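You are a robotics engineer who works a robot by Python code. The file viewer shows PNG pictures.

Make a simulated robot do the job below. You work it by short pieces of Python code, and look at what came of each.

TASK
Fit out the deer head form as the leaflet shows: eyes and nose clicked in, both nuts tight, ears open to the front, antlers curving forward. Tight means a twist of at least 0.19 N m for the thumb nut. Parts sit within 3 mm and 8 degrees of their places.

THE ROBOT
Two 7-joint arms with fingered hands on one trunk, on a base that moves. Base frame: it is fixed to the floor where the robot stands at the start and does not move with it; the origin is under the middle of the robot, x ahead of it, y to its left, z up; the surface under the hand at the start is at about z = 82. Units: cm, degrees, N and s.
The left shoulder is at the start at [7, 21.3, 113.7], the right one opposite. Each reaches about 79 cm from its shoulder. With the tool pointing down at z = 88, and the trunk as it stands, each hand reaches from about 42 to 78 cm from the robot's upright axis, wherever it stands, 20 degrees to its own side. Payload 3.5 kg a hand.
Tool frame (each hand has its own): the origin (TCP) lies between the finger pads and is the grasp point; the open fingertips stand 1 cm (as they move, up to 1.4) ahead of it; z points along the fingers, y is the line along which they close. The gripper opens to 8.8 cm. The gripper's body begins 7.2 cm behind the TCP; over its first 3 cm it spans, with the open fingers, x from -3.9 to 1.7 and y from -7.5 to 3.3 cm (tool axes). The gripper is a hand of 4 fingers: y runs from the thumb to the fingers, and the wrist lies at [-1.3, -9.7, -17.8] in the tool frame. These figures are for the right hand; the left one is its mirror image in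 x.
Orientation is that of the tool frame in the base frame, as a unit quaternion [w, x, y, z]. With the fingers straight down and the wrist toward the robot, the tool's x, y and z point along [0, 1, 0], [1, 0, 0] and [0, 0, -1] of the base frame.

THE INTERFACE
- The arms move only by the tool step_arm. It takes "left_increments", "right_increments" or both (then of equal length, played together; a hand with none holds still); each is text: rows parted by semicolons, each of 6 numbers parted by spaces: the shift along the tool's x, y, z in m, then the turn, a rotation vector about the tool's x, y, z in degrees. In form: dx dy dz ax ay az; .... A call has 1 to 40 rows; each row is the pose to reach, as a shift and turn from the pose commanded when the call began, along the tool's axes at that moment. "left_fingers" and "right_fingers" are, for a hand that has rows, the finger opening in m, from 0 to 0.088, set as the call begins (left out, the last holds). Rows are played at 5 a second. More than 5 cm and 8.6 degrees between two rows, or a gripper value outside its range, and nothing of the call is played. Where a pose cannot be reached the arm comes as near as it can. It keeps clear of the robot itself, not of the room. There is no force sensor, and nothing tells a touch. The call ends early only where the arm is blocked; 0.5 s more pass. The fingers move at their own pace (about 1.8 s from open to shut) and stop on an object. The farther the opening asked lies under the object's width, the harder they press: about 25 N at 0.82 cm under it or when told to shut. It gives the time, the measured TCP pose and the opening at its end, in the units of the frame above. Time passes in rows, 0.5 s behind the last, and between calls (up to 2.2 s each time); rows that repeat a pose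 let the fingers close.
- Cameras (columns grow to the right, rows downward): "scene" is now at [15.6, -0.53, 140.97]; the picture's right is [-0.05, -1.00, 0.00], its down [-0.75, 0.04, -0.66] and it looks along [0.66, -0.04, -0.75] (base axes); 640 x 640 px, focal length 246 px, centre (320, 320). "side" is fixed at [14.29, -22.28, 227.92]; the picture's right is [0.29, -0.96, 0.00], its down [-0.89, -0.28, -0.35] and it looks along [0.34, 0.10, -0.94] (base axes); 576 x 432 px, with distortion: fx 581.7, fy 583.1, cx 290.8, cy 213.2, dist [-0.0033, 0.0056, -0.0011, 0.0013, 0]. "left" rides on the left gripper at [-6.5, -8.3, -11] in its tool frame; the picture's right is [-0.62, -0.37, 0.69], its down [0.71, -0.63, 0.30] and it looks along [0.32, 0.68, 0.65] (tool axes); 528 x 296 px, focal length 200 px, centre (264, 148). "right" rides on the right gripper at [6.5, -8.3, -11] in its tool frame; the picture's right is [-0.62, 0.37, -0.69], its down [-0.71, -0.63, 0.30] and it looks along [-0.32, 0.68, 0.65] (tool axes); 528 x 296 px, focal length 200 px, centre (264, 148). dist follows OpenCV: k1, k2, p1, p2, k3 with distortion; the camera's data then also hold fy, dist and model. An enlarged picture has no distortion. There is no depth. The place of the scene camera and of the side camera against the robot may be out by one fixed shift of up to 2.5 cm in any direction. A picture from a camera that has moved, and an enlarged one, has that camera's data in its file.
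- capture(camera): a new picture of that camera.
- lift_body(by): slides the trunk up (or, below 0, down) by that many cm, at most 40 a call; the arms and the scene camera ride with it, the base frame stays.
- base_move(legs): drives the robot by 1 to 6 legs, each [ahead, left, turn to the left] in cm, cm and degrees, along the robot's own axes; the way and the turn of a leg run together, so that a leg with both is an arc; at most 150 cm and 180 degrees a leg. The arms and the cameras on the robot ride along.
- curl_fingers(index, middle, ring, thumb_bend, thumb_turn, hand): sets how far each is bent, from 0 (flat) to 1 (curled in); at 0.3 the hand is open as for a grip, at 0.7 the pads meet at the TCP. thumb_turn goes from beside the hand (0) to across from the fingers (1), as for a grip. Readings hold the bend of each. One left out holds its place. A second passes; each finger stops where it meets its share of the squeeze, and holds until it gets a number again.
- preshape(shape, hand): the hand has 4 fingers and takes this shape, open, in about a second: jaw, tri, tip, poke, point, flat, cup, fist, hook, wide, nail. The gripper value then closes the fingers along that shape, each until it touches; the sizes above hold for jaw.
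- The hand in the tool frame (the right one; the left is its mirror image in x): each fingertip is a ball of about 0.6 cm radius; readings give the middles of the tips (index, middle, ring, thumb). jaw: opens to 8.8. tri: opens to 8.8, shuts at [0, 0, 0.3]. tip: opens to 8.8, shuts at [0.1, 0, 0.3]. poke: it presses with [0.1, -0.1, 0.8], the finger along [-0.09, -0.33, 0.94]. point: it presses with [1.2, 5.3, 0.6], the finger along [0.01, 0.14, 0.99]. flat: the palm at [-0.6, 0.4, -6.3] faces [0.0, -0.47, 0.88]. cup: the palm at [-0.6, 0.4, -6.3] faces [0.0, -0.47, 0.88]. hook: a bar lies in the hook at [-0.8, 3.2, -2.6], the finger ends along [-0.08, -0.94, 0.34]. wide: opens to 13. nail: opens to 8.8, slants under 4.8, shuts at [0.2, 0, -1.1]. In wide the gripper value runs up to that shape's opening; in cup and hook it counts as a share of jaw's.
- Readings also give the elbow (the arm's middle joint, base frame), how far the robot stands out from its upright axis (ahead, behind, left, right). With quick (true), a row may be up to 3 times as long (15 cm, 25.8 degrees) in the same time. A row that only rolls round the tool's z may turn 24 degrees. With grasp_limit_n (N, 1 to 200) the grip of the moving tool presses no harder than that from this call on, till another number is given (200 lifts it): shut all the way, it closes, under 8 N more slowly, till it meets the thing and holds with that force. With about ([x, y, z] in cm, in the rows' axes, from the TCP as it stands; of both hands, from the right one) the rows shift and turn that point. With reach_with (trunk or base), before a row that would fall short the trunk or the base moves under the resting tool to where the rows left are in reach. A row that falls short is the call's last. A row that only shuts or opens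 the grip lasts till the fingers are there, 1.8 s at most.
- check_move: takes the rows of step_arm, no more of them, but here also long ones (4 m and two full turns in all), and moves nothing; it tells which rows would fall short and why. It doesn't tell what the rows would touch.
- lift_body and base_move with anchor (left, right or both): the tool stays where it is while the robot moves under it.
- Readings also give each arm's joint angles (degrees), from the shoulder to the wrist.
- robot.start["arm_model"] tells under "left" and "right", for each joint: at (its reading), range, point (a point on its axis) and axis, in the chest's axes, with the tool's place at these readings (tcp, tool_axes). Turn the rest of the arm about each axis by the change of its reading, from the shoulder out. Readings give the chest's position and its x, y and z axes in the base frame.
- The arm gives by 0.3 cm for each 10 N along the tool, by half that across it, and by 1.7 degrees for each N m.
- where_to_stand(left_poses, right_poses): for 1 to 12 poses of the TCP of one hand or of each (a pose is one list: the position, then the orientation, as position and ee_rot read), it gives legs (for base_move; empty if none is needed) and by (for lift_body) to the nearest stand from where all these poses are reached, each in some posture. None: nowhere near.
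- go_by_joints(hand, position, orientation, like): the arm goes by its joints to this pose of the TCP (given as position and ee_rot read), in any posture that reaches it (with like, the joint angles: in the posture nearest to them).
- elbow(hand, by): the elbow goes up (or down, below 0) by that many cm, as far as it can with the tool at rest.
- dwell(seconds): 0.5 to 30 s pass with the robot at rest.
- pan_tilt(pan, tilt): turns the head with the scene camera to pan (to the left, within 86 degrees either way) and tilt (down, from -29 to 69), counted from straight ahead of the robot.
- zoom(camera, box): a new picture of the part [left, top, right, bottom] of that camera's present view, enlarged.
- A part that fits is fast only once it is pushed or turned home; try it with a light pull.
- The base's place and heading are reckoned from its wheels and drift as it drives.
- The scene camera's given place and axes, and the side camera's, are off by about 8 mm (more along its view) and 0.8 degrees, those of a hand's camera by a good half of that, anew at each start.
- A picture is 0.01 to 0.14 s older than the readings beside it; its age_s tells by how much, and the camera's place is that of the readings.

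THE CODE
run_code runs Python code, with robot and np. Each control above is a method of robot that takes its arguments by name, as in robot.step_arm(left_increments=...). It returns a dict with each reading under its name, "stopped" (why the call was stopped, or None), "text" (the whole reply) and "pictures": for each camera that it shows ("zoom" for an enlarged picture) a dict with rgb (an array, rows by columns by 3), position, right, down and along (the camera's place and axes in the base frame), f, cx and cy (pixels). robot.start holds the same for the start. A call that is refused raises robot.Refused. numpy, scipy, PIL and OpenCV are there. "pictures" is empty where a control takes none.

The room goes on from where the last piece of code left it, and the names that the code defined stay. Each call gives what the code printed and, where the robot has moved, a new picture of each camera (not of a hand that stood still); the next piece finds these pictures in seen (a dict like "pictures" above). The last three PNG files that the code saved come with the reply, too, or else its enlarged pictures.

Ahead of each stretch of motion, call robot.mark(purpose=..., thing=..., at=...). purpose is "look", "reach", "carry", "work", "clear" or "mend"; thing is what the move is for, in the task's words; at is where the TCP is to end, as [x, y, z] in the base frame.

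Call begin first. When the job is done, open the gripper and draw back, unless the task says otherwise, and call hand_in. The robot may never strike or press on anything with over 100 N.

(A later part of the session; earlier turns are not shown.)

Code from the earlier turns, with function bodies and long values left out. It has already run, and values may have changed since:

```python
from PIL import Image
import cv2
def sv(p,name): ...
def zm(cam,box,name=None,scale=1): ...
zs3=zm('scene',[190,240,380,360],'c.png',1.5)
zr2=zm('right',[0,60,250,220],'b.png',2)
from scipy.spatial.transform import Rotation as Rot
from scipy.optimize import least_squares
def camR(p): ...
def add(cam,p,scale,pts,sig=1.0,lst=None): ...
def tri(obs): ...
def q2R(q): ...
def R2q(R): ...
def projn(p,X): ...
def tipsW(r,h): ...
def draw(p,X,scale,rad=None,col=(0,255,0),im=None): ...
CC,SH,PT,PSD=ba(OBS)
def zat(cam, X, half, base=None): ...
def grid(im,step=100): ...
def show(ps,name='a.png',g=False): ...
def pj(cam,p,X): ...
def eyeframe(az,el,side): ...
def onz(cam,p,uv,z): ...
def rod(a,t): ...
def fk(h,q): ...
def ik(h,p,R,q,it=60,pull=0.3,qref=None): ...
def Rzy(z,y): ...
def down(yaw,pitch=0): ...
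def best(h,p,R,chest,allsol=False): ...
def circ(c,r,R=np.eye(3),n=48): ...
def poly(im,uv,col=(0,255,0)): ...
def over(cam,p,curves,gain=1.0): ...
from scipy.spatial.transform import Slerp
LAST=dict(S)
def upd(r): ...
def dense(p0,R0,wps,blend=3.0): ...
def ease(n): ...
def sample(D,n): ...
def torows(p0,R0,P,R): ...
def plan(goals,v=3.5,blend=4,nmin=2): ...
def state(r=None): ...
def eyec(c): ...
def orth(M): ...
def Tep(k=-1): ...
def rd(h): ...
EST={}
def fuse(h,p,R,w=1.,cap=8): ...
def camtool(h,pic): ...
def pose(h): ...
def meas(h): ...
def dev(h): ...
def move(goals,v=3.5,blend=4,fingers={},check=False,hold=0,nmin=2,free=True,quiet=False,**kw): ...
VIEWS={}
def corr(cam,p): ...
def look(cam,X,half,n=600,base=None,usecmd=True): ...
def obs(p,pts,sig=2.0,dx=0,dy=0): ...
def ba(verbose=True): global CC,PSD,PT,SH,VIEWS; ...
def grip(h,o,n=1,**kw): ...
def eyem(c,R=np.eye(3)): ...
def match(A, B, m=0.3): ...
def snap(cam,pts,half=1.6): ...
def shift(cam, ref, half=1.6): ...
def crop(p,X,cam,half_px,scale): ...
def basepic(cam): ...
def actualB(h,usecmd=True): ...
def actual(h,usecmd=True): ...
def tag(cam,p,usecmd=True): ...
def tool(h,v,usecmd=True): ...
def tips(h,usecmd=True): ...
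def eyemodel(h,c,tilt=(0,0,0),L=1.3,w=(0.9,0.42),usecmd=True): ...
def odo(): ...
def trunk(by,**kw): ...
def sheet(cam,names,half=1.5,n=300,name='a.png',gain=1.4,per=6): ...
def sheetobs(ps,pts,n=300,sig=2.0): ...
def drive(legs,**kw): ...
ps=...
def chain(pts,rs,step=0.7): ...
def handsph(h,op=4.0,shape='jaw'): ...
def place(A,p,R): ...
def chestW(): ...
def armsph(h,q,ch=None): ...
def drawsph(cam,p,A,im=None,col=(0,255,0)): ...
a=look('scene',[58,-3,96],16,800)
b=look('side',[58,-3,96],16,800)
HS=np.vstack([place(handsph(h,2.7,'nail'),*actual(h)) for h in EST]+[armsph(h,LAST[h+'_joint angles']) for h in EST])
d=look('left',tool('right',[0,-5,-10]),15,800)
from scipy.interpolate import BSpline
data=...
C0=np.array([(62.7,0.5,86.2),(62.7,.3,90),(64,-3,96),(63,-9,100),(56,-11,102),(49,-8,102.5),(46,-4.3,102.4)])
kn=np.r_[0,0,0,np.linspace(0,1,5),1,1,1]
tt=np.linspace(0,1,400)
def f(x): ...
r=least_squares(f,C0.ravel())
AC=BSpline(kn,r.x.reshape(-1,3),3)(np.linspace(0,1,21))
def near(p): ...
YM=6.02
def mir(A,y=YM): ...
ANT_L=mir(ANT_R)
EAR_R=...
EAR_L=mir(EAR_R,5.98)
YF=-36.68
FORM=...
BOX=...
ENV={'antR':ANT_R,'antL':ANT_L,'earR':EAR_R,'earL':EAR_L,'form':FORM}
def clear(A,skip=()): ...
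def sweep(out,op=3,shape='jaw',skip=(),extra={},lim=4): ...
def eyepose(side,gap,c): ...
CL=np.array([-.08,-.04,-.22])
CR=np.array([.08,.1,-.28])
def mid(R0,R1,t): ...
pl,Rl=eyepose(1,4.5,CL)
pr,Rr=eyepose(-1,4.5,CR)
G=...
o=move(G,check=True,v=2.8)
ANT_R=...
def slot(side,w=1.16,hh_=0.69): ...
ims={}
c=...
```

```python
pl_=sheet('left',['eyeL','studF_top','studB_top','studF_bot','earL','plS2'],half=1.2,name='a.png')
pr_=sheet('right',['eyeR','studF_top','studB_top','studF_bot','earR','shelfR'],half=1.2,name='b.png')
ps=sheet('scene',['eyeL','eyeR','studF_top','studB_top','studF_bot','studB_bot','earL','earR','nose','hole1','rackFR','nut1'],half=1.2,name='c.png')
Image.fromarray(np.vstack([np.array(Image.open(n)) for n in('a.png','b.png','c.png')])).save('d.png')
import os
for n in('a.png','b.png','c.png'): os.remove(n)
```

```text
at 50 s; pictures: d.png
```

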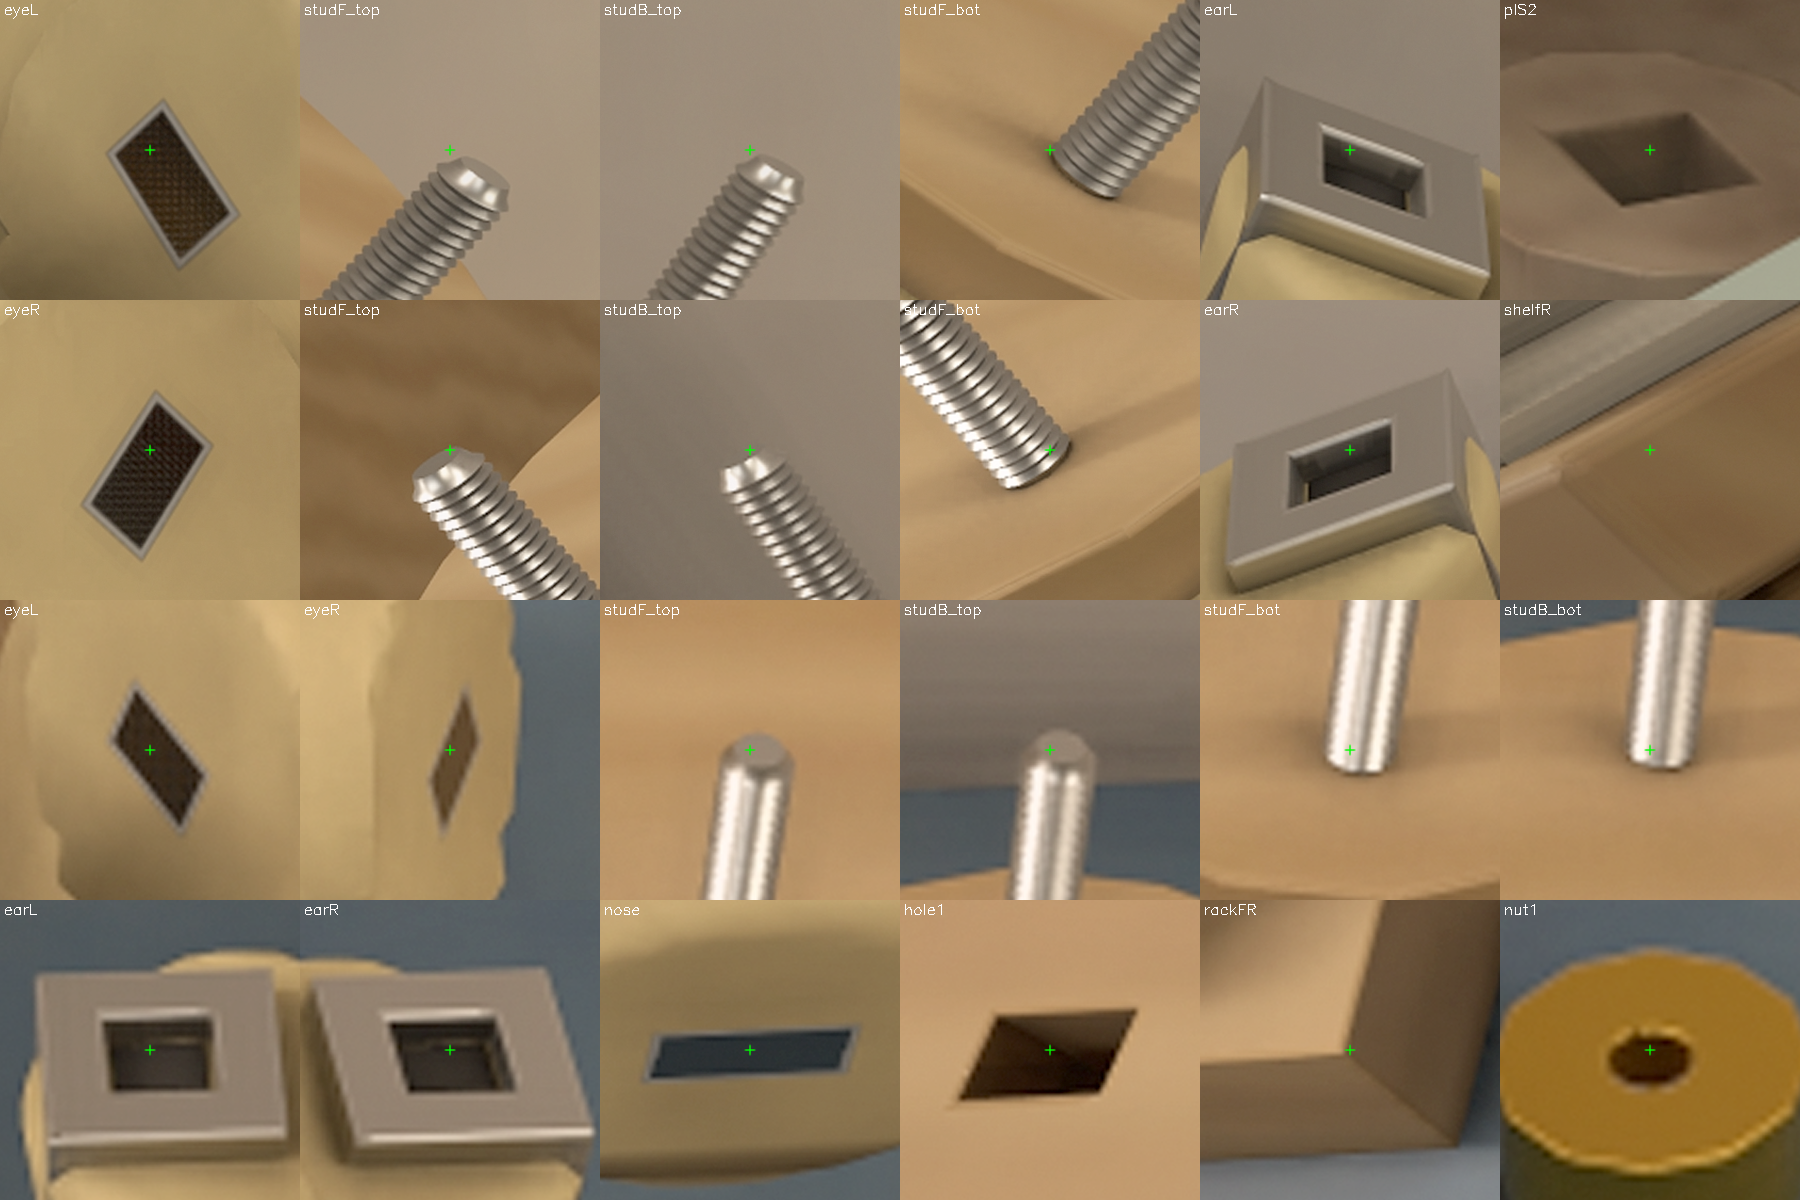

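```python
sheetobs(pl_,dict(eyeL=(172,184),studF_top=(481,169),studB_top=(777,166),studF_bot=(1092,170),earL=(1374,170),plS2=(1653,158)),sig=3)
sheetobs(pr_,dict(eyeR=(147,475),studF_top=(432,467),studB_top=(737,462),studF_bot=(1033,458),earR=(1339,463)),sig=3)
sheetobs(ps,dict(eyeL=(158,758),eyeR=(454,761),studF_top=(759,750),studB_top=(1060,747),studF_bot=(1360,748),studB_bot=(1661,748),earL=(158,1052),earR=(449,1052),nose=(751,1053),hole1=(1047,1056),rackFR=(1346,1054),nut1=(1650,1059)),sig=2.5)
ba()
for n in('eyeL','eyeR','nose','studF_top','studB_top','studF_bot','earL','earR'): print(n,PT[n],PSD[n])
for h in EST: print(h,VIEWS[(h,LAST['time'])])
def pegmodel(p,R,L=1.3,w=(0.42,0.92),ch=0.18,tw=(0.24,0.56)):
    def rect(w,z): return p+np.array([[-w[0]/2,-w[1]/2,z],[w[0]/2,-w[1]/2,z],[w[0]/2,w[1]/2,z],[-w[0]/2,w[1]/2,z],[-w[0]/2,-w[1]/2,z]])@R.T
    A,B,C=rect(w,0),rect(w,L-ch),rect(tw,L)
    return [circ(p,1.5,R),C,B]+[np.array([A[i],B[i],C[i]]) for i in range(4)]
def hframe(h,c,tilt=(0,0,0),usecmd=True):
    p,R=actual(h,usecmd);return p+R@np.array(c,float),R@Rot.from_rotvec(np.radians(tilt)).as_matrix()
CL=np.array([-.08,0.03,-.3]);CR=np.array([.08,.1,-.36])
PV={};rows=[]
for h,c,o in(('left',CL,'right'),('right',CR,'left')):
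    PV[h]=[look(cam,tool(h,c+[0,0,.3]),2.0,450) for cam in(o,'scene','side',h)]
    rows.append(np.hstack([over(p['cam'],p,[],1.4) for p in PV[h]]))
Image.fromarray(np.vstack(rows)).save('a.png')
Image.fromarray(np.vstack([np.hstack([over(p['cam'],p,pegmodel(*hframe(h,c)),1.4) for p in PV[h]]) for h,c in(('left',CL),('right',CR))])).save('b.png')
```

```text
rms 0.57 stand [ 0.26 -0.15 -0.08] [0.08 0.11 0.09]
[[ 0.16  0.37 -1.33  0.63  0.21  0.02  0.42  0.44  0.64  0.09  0.1   0.08]
 [ 0.   -0.44  0.89  0.05 -0.09  0.12  0.44  0.45  0.63  0.12  0.12  0.08]
 [-0.02  0.05 -0.16  0.37 -0.36 -0.43  0.05  0.06  0.07  0.12  0.09  0.11]
 [-0.03  0.03 -0.37 -0.15 -0.07  0.02  0.06  0.07  0.07  0.12  0.11  0.11]] [-0.25 -0.08 -0.27]
  out arackFL ('left', 0) [-2.56 -0.73]
  out baseFL ('left', 8.4) [-3.73 -0.17]
eyeL [ 55.27 -31.33  99.65] [0.08 0.06 0.06]
eyeR [ 55.29 -41.93  99.64] [0.09 0.07 0.07]
nose [ 40.09 -36.64  95.77] [0.08 0.07 0.08]
studF_top [ 56.72 -36.61 105.33] [0.08 0.07 0.06]
studB_top [ 64.71 -36.6  105.33] [0.09 0.07 0.06]
studF_bot [ 56.71 -36.63 102.76] [0.08 0.07 0.06]
earL [ 64.73 -29.28  99.42] [0.1  0.06 0.07]
earR [ 64.75 -43.94  99.42] [0.11 0.08 0.07]
left [-0.03 -0.04  0.01  0.03 -0.03  0.02]
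right [ 0.02 -0.02  0.01  0.04  0.03  0.06]
at 50 s; pictures: a.png, b.png
```

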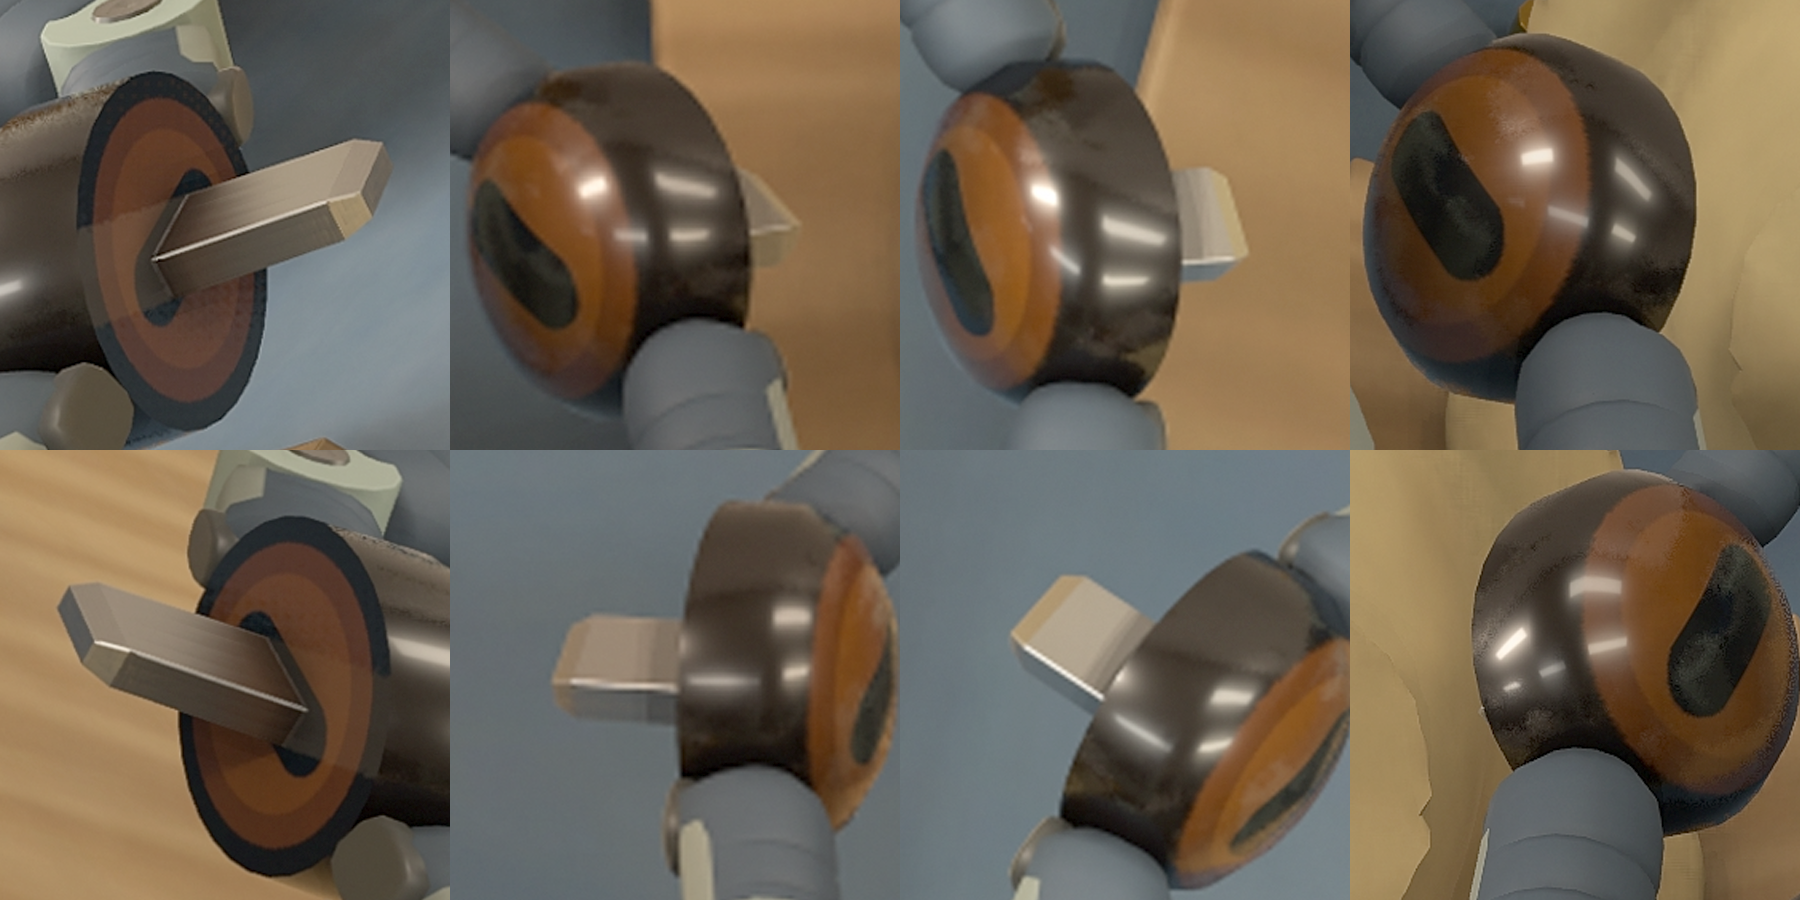

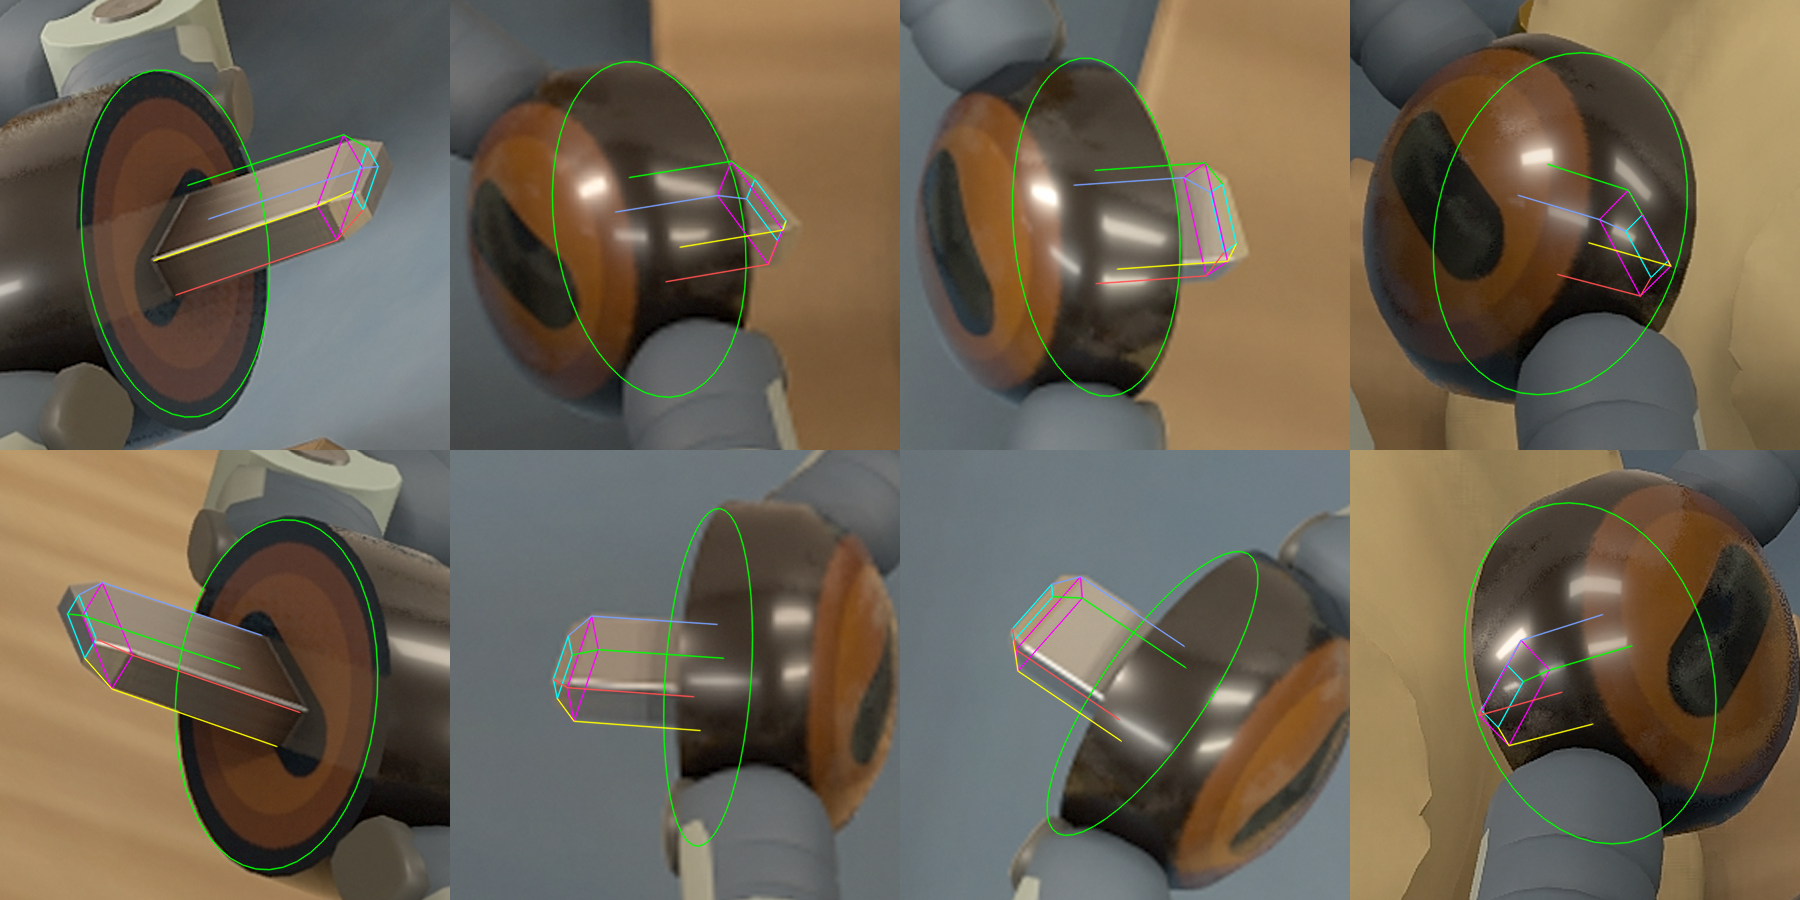

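```python
SG=np.array([[-1,-1],[1,-1],[1,1],[-1,1]])
def curvedist(U,uv):
    uv=np.atleast_2d(np.array(uv,float));T=np.gradient(U,axis=0);T/=np.linalg.norm(T,axis=1)[:,None]
    i=np.linalg.norm(U[None]-uv[:,None],axis=2).argmin(1);d=uv-U[i];return d[:,0]*T[i,1]-d[:,1]*T[i,0]
DAT={'left':[(dict(T3=(383,142),T2=(391,163),T1=(372,217),T0=(361,195),S3=(354,139),S0=(329,202),S1=(346,239),R3=(186,196),R0=(155,260),R1=(176,297)),[(148,71),(78,215),(190,431),(266,290),(215,105),(100,350)]),
 (dict(T0=(349,224),S1=(333,261)),[(300,250),(265,120),(210,65)]),(dict(T3=(328,177),T0=(348,253),S3=(311,167),S1=(322,275)),[(282,240),(245,100),(265,350)]),({},[(346,210),(315,105),(318,320)])],
 'right':[(dict(T2=(69,135),T3=(58,159),T0=(83,212),T1=(96,190),S2=(100,133),S1=(135,204),S0=(114,236),R2=(268,186),R1=(307,260),R0=(281,297)),[(300,66),(388,200),(280,427),(179,280),(215,120),(370,320)]),
 (dict(T2=(121,175),T1=(103,231),T0=(108,256),S2=(139,165),S1=(124,233),S0=(126,271)),[(229,250),(240,130),(272,52)]),(dict(T2=(155,129),T1=(110,182),S2=(181,126),S0=(122,219),S1=(126,195)),[(250,172),(310,115),(175,320)]),({},[(122,190),(145,95),(140,270)])]}
def f(x):
    wx,wy,L,ch,cw,rad=x[12:18];out=[];off=x[18:].reshape(2,4,2)
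    for k,h in enumerate(('left','right')):
        p,R=hframe(h,x[6*k:6*k+3],x[6*k+3:6*k+6])
        for j,(pic,(pts,edge)) in enumerate(zip(PV[h],DAT[h])):
            for nme,uv in pts.items():
                s=SG[int(nme[1])];v={'R':[s[0]*wx/2,s[1]*wy/2,0],'S':[s[0]*wx/2,s[1]*wy/2,L-ch],'T':[s[0]*(wx/2-cw),s[1]*(wy/2-cw),L]}[nme[0]]
                out.append((pj(pic['cam'],pic,p+R@v)[0]+off[k,j]-uv)/2)
            out.append(curvedist(pj(pic['cam'],pic,circ(p,rad,R,200))+off[k,j],edge)/1.5)
    out.append(x[18:]/3)
    return np.concatenate(out)
r=least_squares(f,np.r_[CL,0,0,0,CR,0,0,0,.42,.9,1.4,.18,.1,1.5,np.zeros(16)],loss='soft_l1');sd=np.sqrt(np.diag(np.linalg.inv(r.jac.T@r.jac)))
print(r.x[:6],sd[:6]);print(r.x[6:12],sd[6:12]);print(r.x[12:18]);print(r.x[18:]);print(np.abs(r.fun).max())
IN={'left':r.x[:6].copy(),'right':r.x[6:12].copy()}
for h,side in(('left',1),('right',-1)):
    p,R=hframe(h,IN[h][:3],IN[h][3:]);n,hh,u=eyeframe(63.4,20,side);Rs=Rzy(-n,-hh);c=PT['eyeL' if side>0 else 'eyeR']
    print(h,'tip in slot frame',Rs.T@(p+R[:,2]*1.4-c),'turn',np.degrees(Rot.from_matrix(Rs.T@R).as_rotvec()))
# slot direction again, from the close views
def f(x):
    out=[]
    for side,lst in((1,[(pl_['eyeL'],[(163,99),(106,153),(240,215),(180,269)]),(ps['eyeL'],[(135,81),(107,139),(209,175),(181,235)])]),(-1,[(pr_['eyeR'],[(156,90),(214,145),(81,205),(141,261)]),(ps['eyeR'],[(166,85),(180,141),(128,182),(143,237)])])):
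        n,h,u=eyeframe(x[0],x[1],side);c=PT['eyeL' if side>0 else 'eyeR'];h,u=h*np.cos(x[4])+u*np.sin(x[4]),u*np.cos(x[4])-h*np.sin(x[4])
        C=np.array([c-h*x[2]/2+u*x[3]/2,c-h*x[2]/2-u*x[3]/2,c+h*x[2]/2+u*x[3]/2,c+h*x[2]/2-u*x[3]/2])
        for p,uv in lst:
            d=pj(p['cam'],p,C)-np.array(uv);out.append((d-d.mean(0)).ravel());
    return np.concatenate(out)
r=least_squares(f,[63.4,20,1.16,.69,0]);print(r.x,np.abs(r.fun).max())
```

```text
[-0.07 -0.02 -0.3  -0.29  0.36 -3.5 ] [0.02 0.02 0.02 0.24 0.29 1.07]
[ 0.04  0.18 -0.44  1.18 -0.25  0.77] [0.02 0.02 0.01 0.3  0.23 1.08]
[0.43 0.87 1.39 0.19 0.08 1.54]
[-0.03  0.59 -0.56 -3.18 -1.09 -2.99  1.19  7.29  0.92  0.28  1.27 -0.94 -0.54  0.85 -1.06  0.25]
5.330886376027021
left tip in slot frame [ 0.04  0.31 -3.19] turn [-0.53  0.56 -3.36]
right tip in slot frame [ 0.04  0.26 -3.28] turn [ 1.09 -0.11  0.74]
[63.6  20.62  1.15  0.66  0.01] 3.7386644516556267
at 50 s; pictures: none, as the robot has not moved
```

```python
def want(h,inh,pd,Rd,usecmd=True):
    # command that puts the held part's frame (inh = offset, turn in the tool) at (pd,Rd)
    Ri=Rot.from_rotvec(np.radians(inh[3:])).as_matrix();Rt=Rd@Ri.T;pt=pd-Rt@inh[:3]
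    pa,Ra=actual(h,usecmd);pc,Rc=pose(h);return pc+(pt-pa),Rt@Ra.T@Rc
IN['left'][5]=-2.8
def slotframe(side):
    n,hh,u=eyeframe(63.5,20.3,side);return PT['eyeL' if side>0 else 'eyeR'],Rzy(-n,-hh)
SIDE={'left':1,'right':-1}
G={}
for h in EST:
    c,Rs=slotframe(SIDE[h]);G[h]=[want(h,IN[h],c-Rs[:,2]*1.7,Rs)]
move(G,v=1,free=False)
def eyeviews(usecmd=True,half=2.2):
    rows=[];V={}
    for h,o in(('left','right'),('right','left')):
        c,Rs=slotframe(SIDE[h]);p,R=hframe(h,IN[h][:3],IN[h][3:],usecmd)
        print(h,'tip in slot frame',Rs.T@(p+R[:,2]*1.4-c),'turn',np.degrees(Rot.from_matrix(Rs.T@R).as_rotvec()),'open',LAST[h+'_opening'])
        V[h]=[look(cam,c-Rs[:,2]*.6,half,450,usecmd=usecmd) for cam in('scene','side',h,o)]
        m=pegmodel(p,R,1.39,(.43,.87),.19,(.27,.71))[:3]+[slot(SIDE[h])]
        rows.append(np.hstack([over(q['cam'],q,m,1.4) for q in V[h]]))
    Image.fromarray(np.vstack(rows)).save('a.png');return V
V=eyeviews()
```

```text
left 4 rows; at [ 54.66 -30.15 100.06] dev(tool) [-0.11 -0.08  0.04] [0.04 0.03 0.07] open 2.59
right 4 rows; at [ 54.61 -42.85 100.03] dev(tool) [0.   0.06 0.02] [-0.19 -0.03 -0.01] open 2.6
left tip in slot frame [-0.07 -0.07 -0.25] turn [ 0.13 -0.08 -0.01] open 2.59
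right tip in slot frame [ 0.01  0.01 -0.21] turn [-0.16 -0.09 -0.  ] open 2.6
at 51 s; pictures: scene, right, left, side, a.png
```

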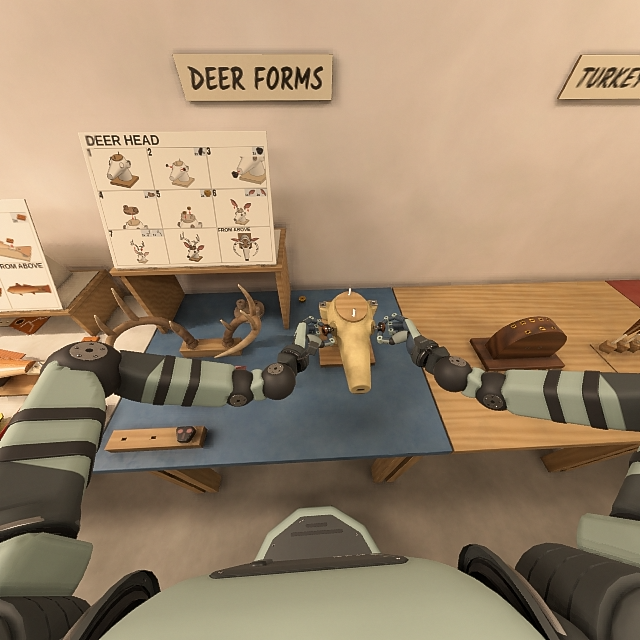

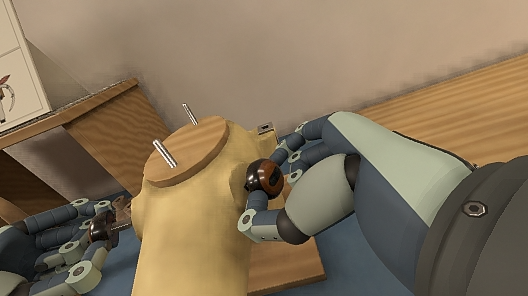

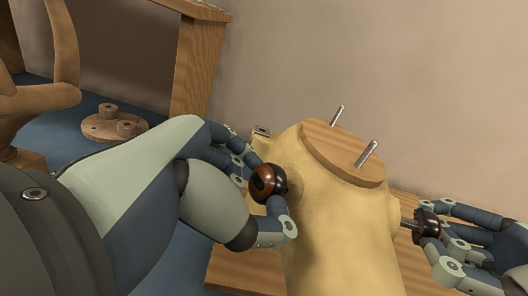

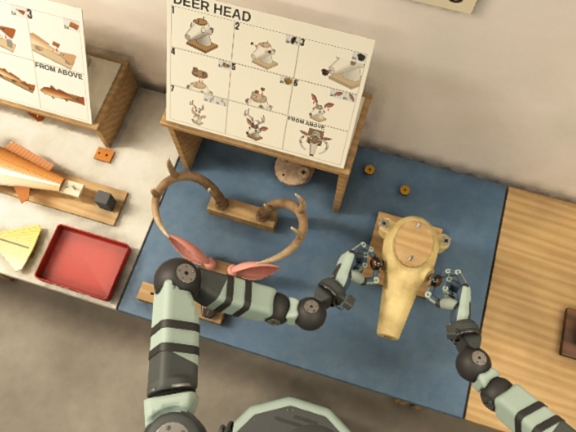

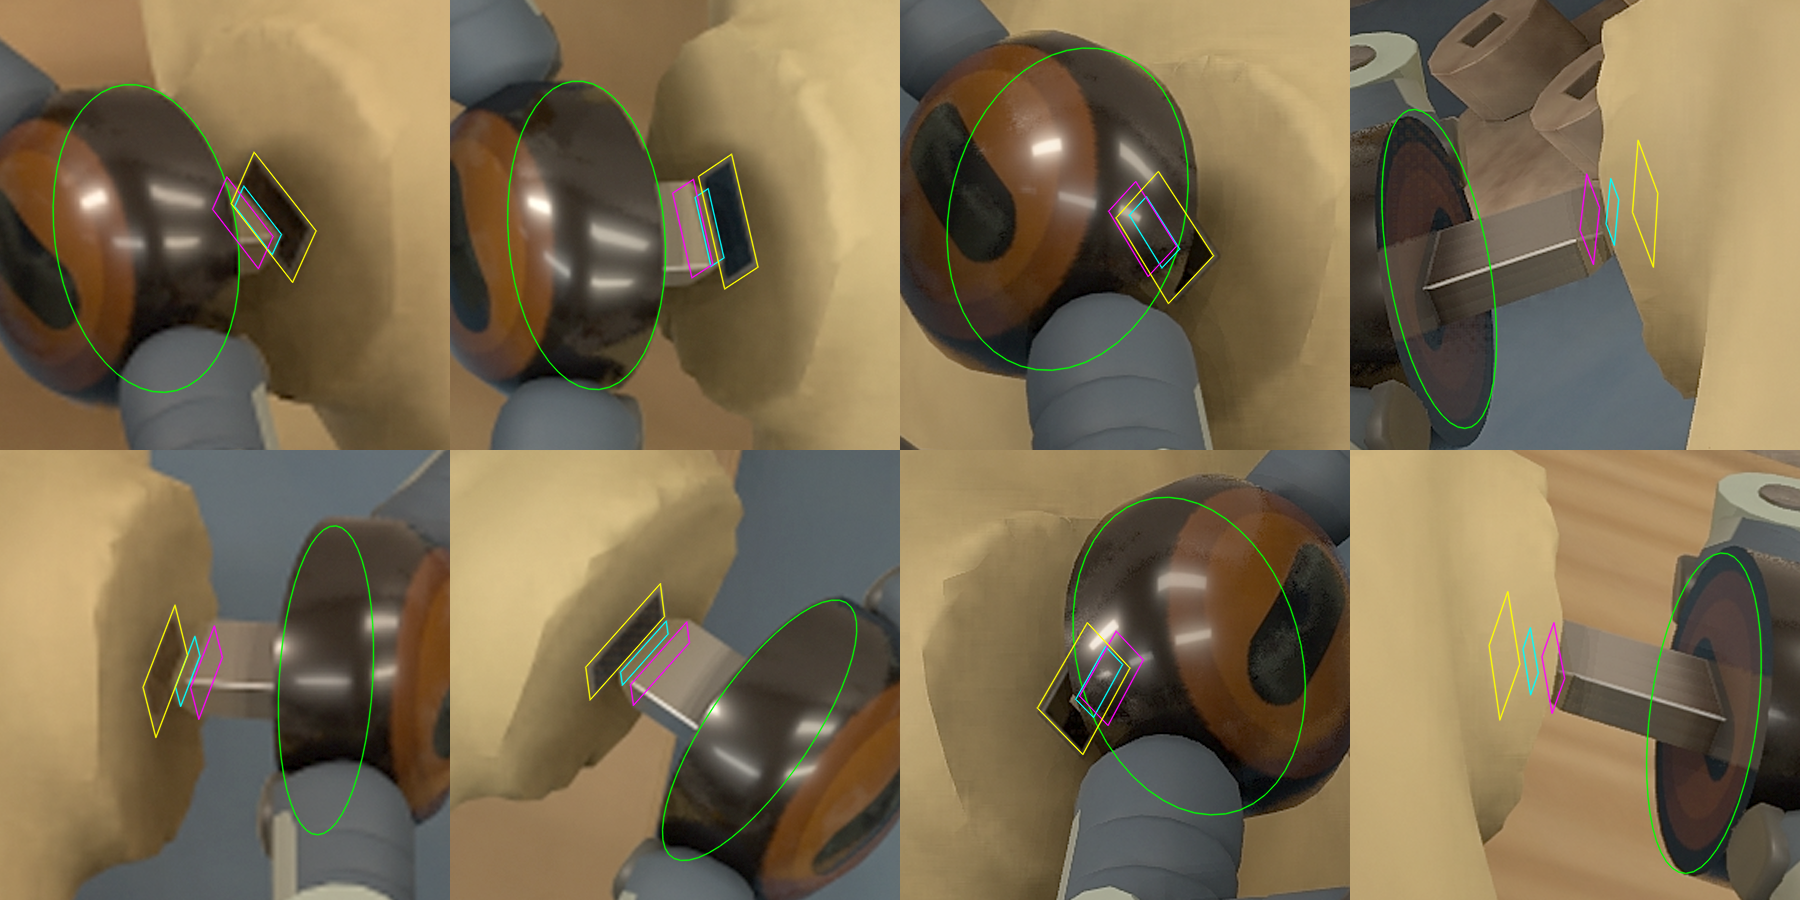

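```python
def rel(h,d,rot=(0,0,0),Rs=None):
    p,R=pose(h);Rs=R if Rs is None else Rs
    return p+Rs@np.array(d,float),Rot.from_rotvec(Rs@np.radians(rot)).as_matrix()@R
FORMREF=snap('side',[PT['studB_top'],PT['nose'],PT['earR']],1.6)
def formcheck():
    print('form shift (cm):',[np.round(match(pa,look('side',X,1.6,200))[0]*3.2/200,2).tolist() for X,pa in FORMREF])
robot.mark(purpose='work',thing='eyes',at=[55.3,-41.9,99.6])
RL=slotframe(1)[1];RR_=slotframe(-1)[1]
move({'left':[rel('left',[0,.07,.1],Rs=RL),rel('left',[0,.07,1.0],Rs=RL)],'right':[rel('right',[0,-.04,.1],Rs=RR_),rel('right',[0,-.04,1.0],Rs=RR_)]},v=0.25,blend=0.1,free=False)
V=eyeviews();formcheck()
```

```text
left 6 rows; at [ 55.14 -30.96  99.71] dev(tool) [-0.03  0.03 -0.1 ] [-0.07 -0.08  0.02] open 2.62
right 6 rows; at [ 55.   -41.99  99.68] dev(tool) [-0.04  0.08 -0.06] [-0.19 -0.03 -0.01] open 2.61
left tip in slot frame [-0.04  0.1   0.66] turn [ 0.08 -0.15 -0.08] open 2.62
right tip in slot frame [0.02 0.   0.76] turn [-0.18 -0.12  0.  ] open 2.61
form shift (cm): [[0.0, 0.0], [-0.0, -0.0], [0.0, -0.0]]
at 53 s; pictures: scene, right, left, side, a.png
```

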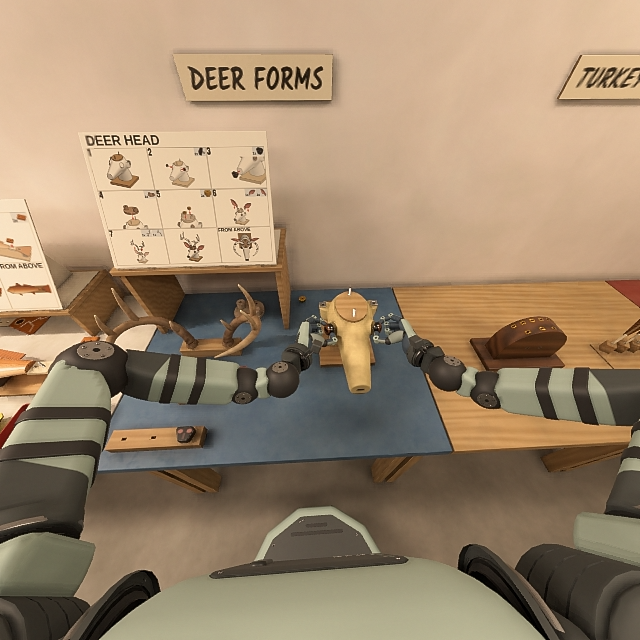

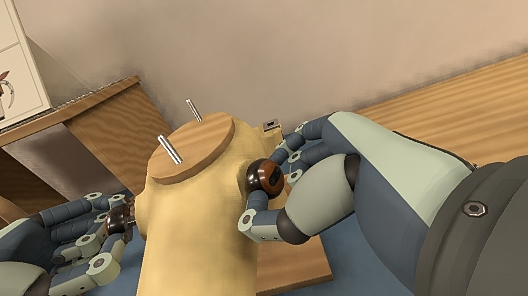

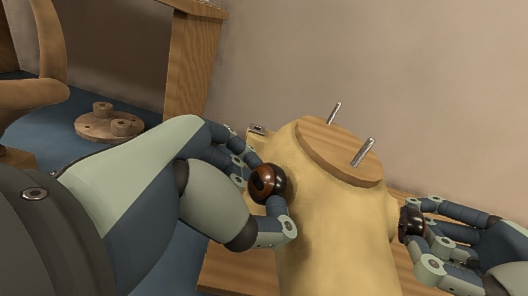

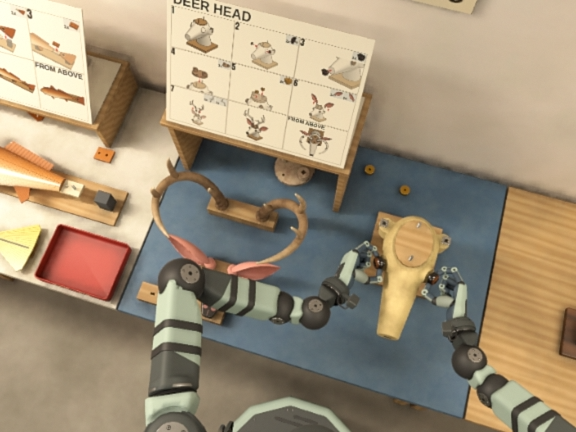

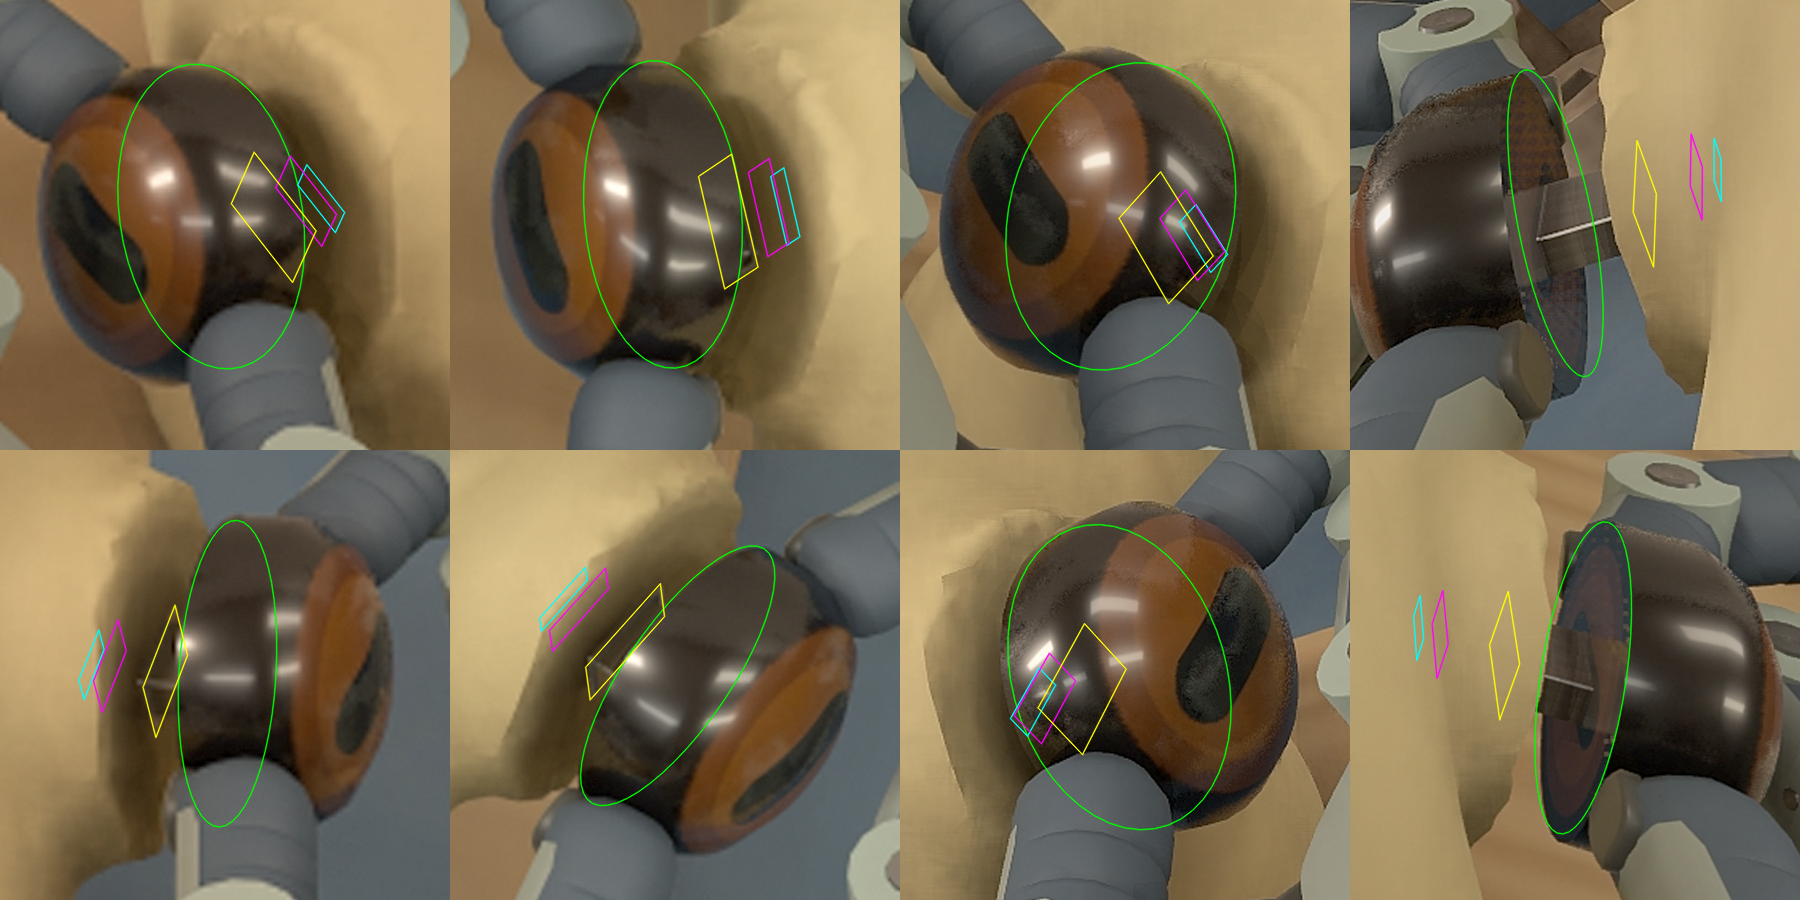

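```python
move({'left':[rel('left',[0,0,1.05],Rs=RL)],'right':[rel('right',[0,0,1.0],Rs=RR_)]},v=0.22,hold=1,free=False,fingers={'left':0,'right':0},grasp_limit_n=15)
V=eyeviews(False);formcheck();print(LAST['left_fingertips'],LAST['right_fingertips'])
```

```text
left 7 rows; at [ 55.58 -31.84  99.35] dev(tool) [ 0.02  0.04 -0.28] [-0.18  0.03  0.03] open 2.47
right 7 rows; at [ 55.42 -41.15  99.34] dev(tool) [-0.02  0.23 -0.34] [-0.3  -0.14 -0.01] open 2.55
left tip in slot frame [-0.06  0.15  1.55] turn [-0.06 -0.21 -0.01] open 2.47
right tip in slot frame [-0.01  0.2   1.44] turn [-0.29 -0.16 -0.06] open 2.55
form shift (cm): [[0.0, 0.0], [-0.0, -0.0], [0.0, -0.0]]
[[-0.21, 1.8, -1.1], [0.74, -0.19, -4.92], [2.08, -0.42, -5.48], [-0.07, -2.0, -1.06]] [[0.08, 1.94, -0.99], [-0.85, -0.24, -4.88], [-2.13, -0.36, -5.55], [0.02, -2.08, -1.24]]
at 55 s; pictures: scene, right, left, side, a.png
```

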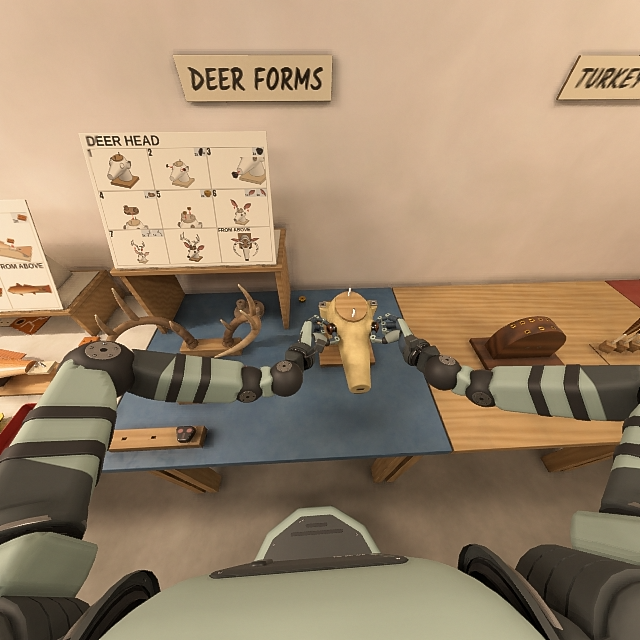

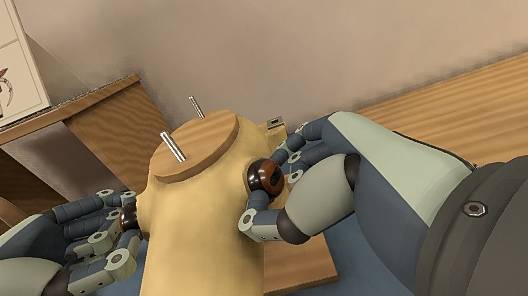

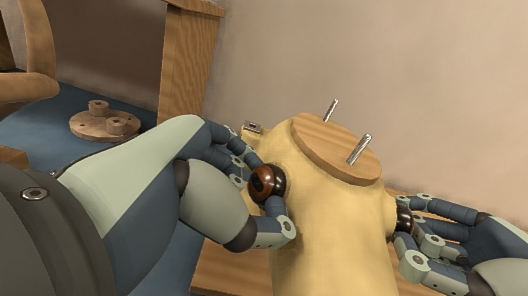

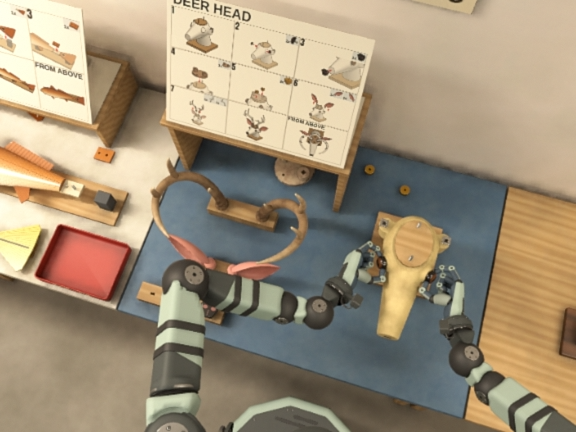

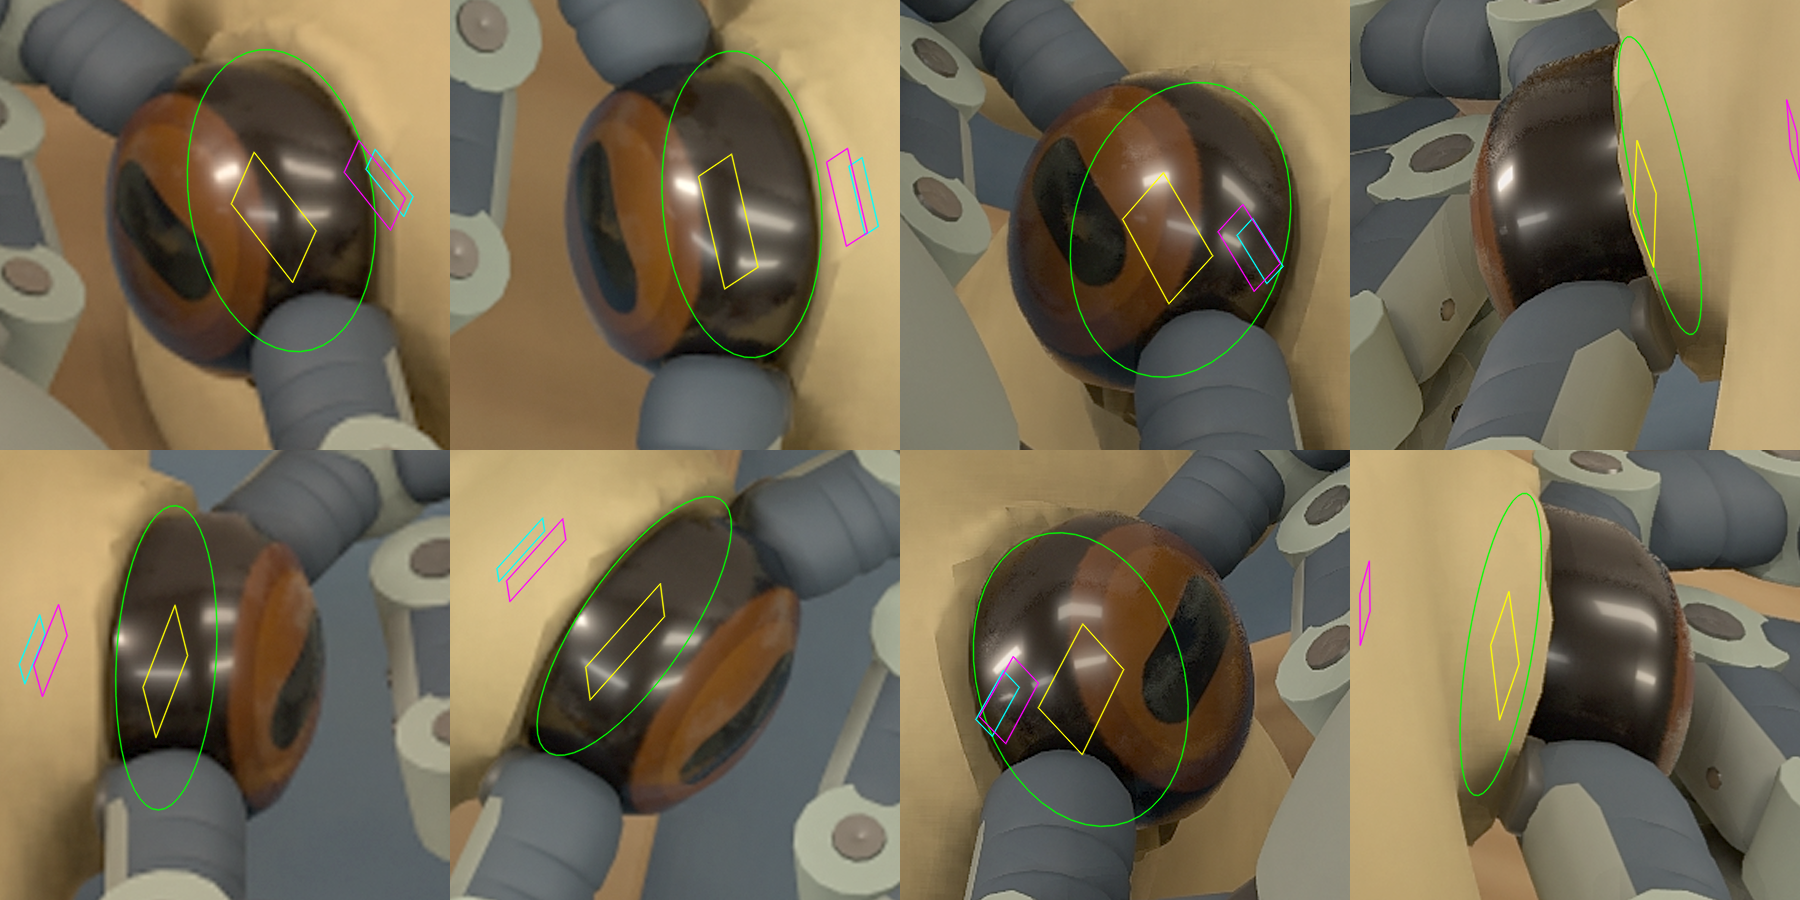

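```python
def eyesnap():
    return {h:[look(cam,slotframe(SIDE[h])[0]-slotframe(SIDE[h])[1][:,2]*.7,2.2,400,usecmd=False) for cam in('scene','side')] for h in EST}
ES0=eyesnap()
move({'left':[rel('left',[0,.08,-.9],Rs=RL)],'right':[rel('right',[0,.1,-.85],Rs=RR_)]},v=0.25,free=False,fingers={'left':0,'right':0},grasp_limit_n=4)
ES1=eyesnap()
def seat(h):
    c,Rs=slotframe(SIDE[h]);return [circ(c,1.54,Rs),c-Rs[:,2]*1.4]
for h in EST: print(h,[np.round(match(a,b,0.37)[0]*4.4/400,3).tolist() for a,b in zip(ES0[h],ES1[h])],LAST[h+'_fingertips'])
Image.fromarray(np.vstack([np.hstack([over(p['cam'],p,seat(h),1.4) for p in ES0[h]+ES1[h]]) for h in EST])).save('a.png');formcheck()
```

```text
left 5 rows; at [ 55.28 -31.05  99.66] dev(tool) [ 0.02 -0.03  0.07] [0.18 0.01 0.09] open 2.43
right 5 rows; at [ 55.15 -41.91  99.63] dev(tool) [-0.04  0.19  0.09] [-0.03  0.07  0.11] open 2.48
left [[0.0, 0.002], [-0.0, -0.0]] [[-0.18, 1.9, -1.05], [0.63, -0.21, -4.79], [2.15, -0.45, -5.36], [-0.16, -2.02, -1.2]]
right [[0.002, 0.003], [-0.0, -0.0]] [[0.16, 1.79, -0.95], [-0.77, -0.19, -4.71], [-2.06, -0.38, -5.33], [0.1, -1.99, -1.13]]
form shift (cm): [[0.0, 0.0], [-0.0, 0.0], [0.0, -0.0]]
at 56 s; pictures: scene, right, left, side, a.png
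```

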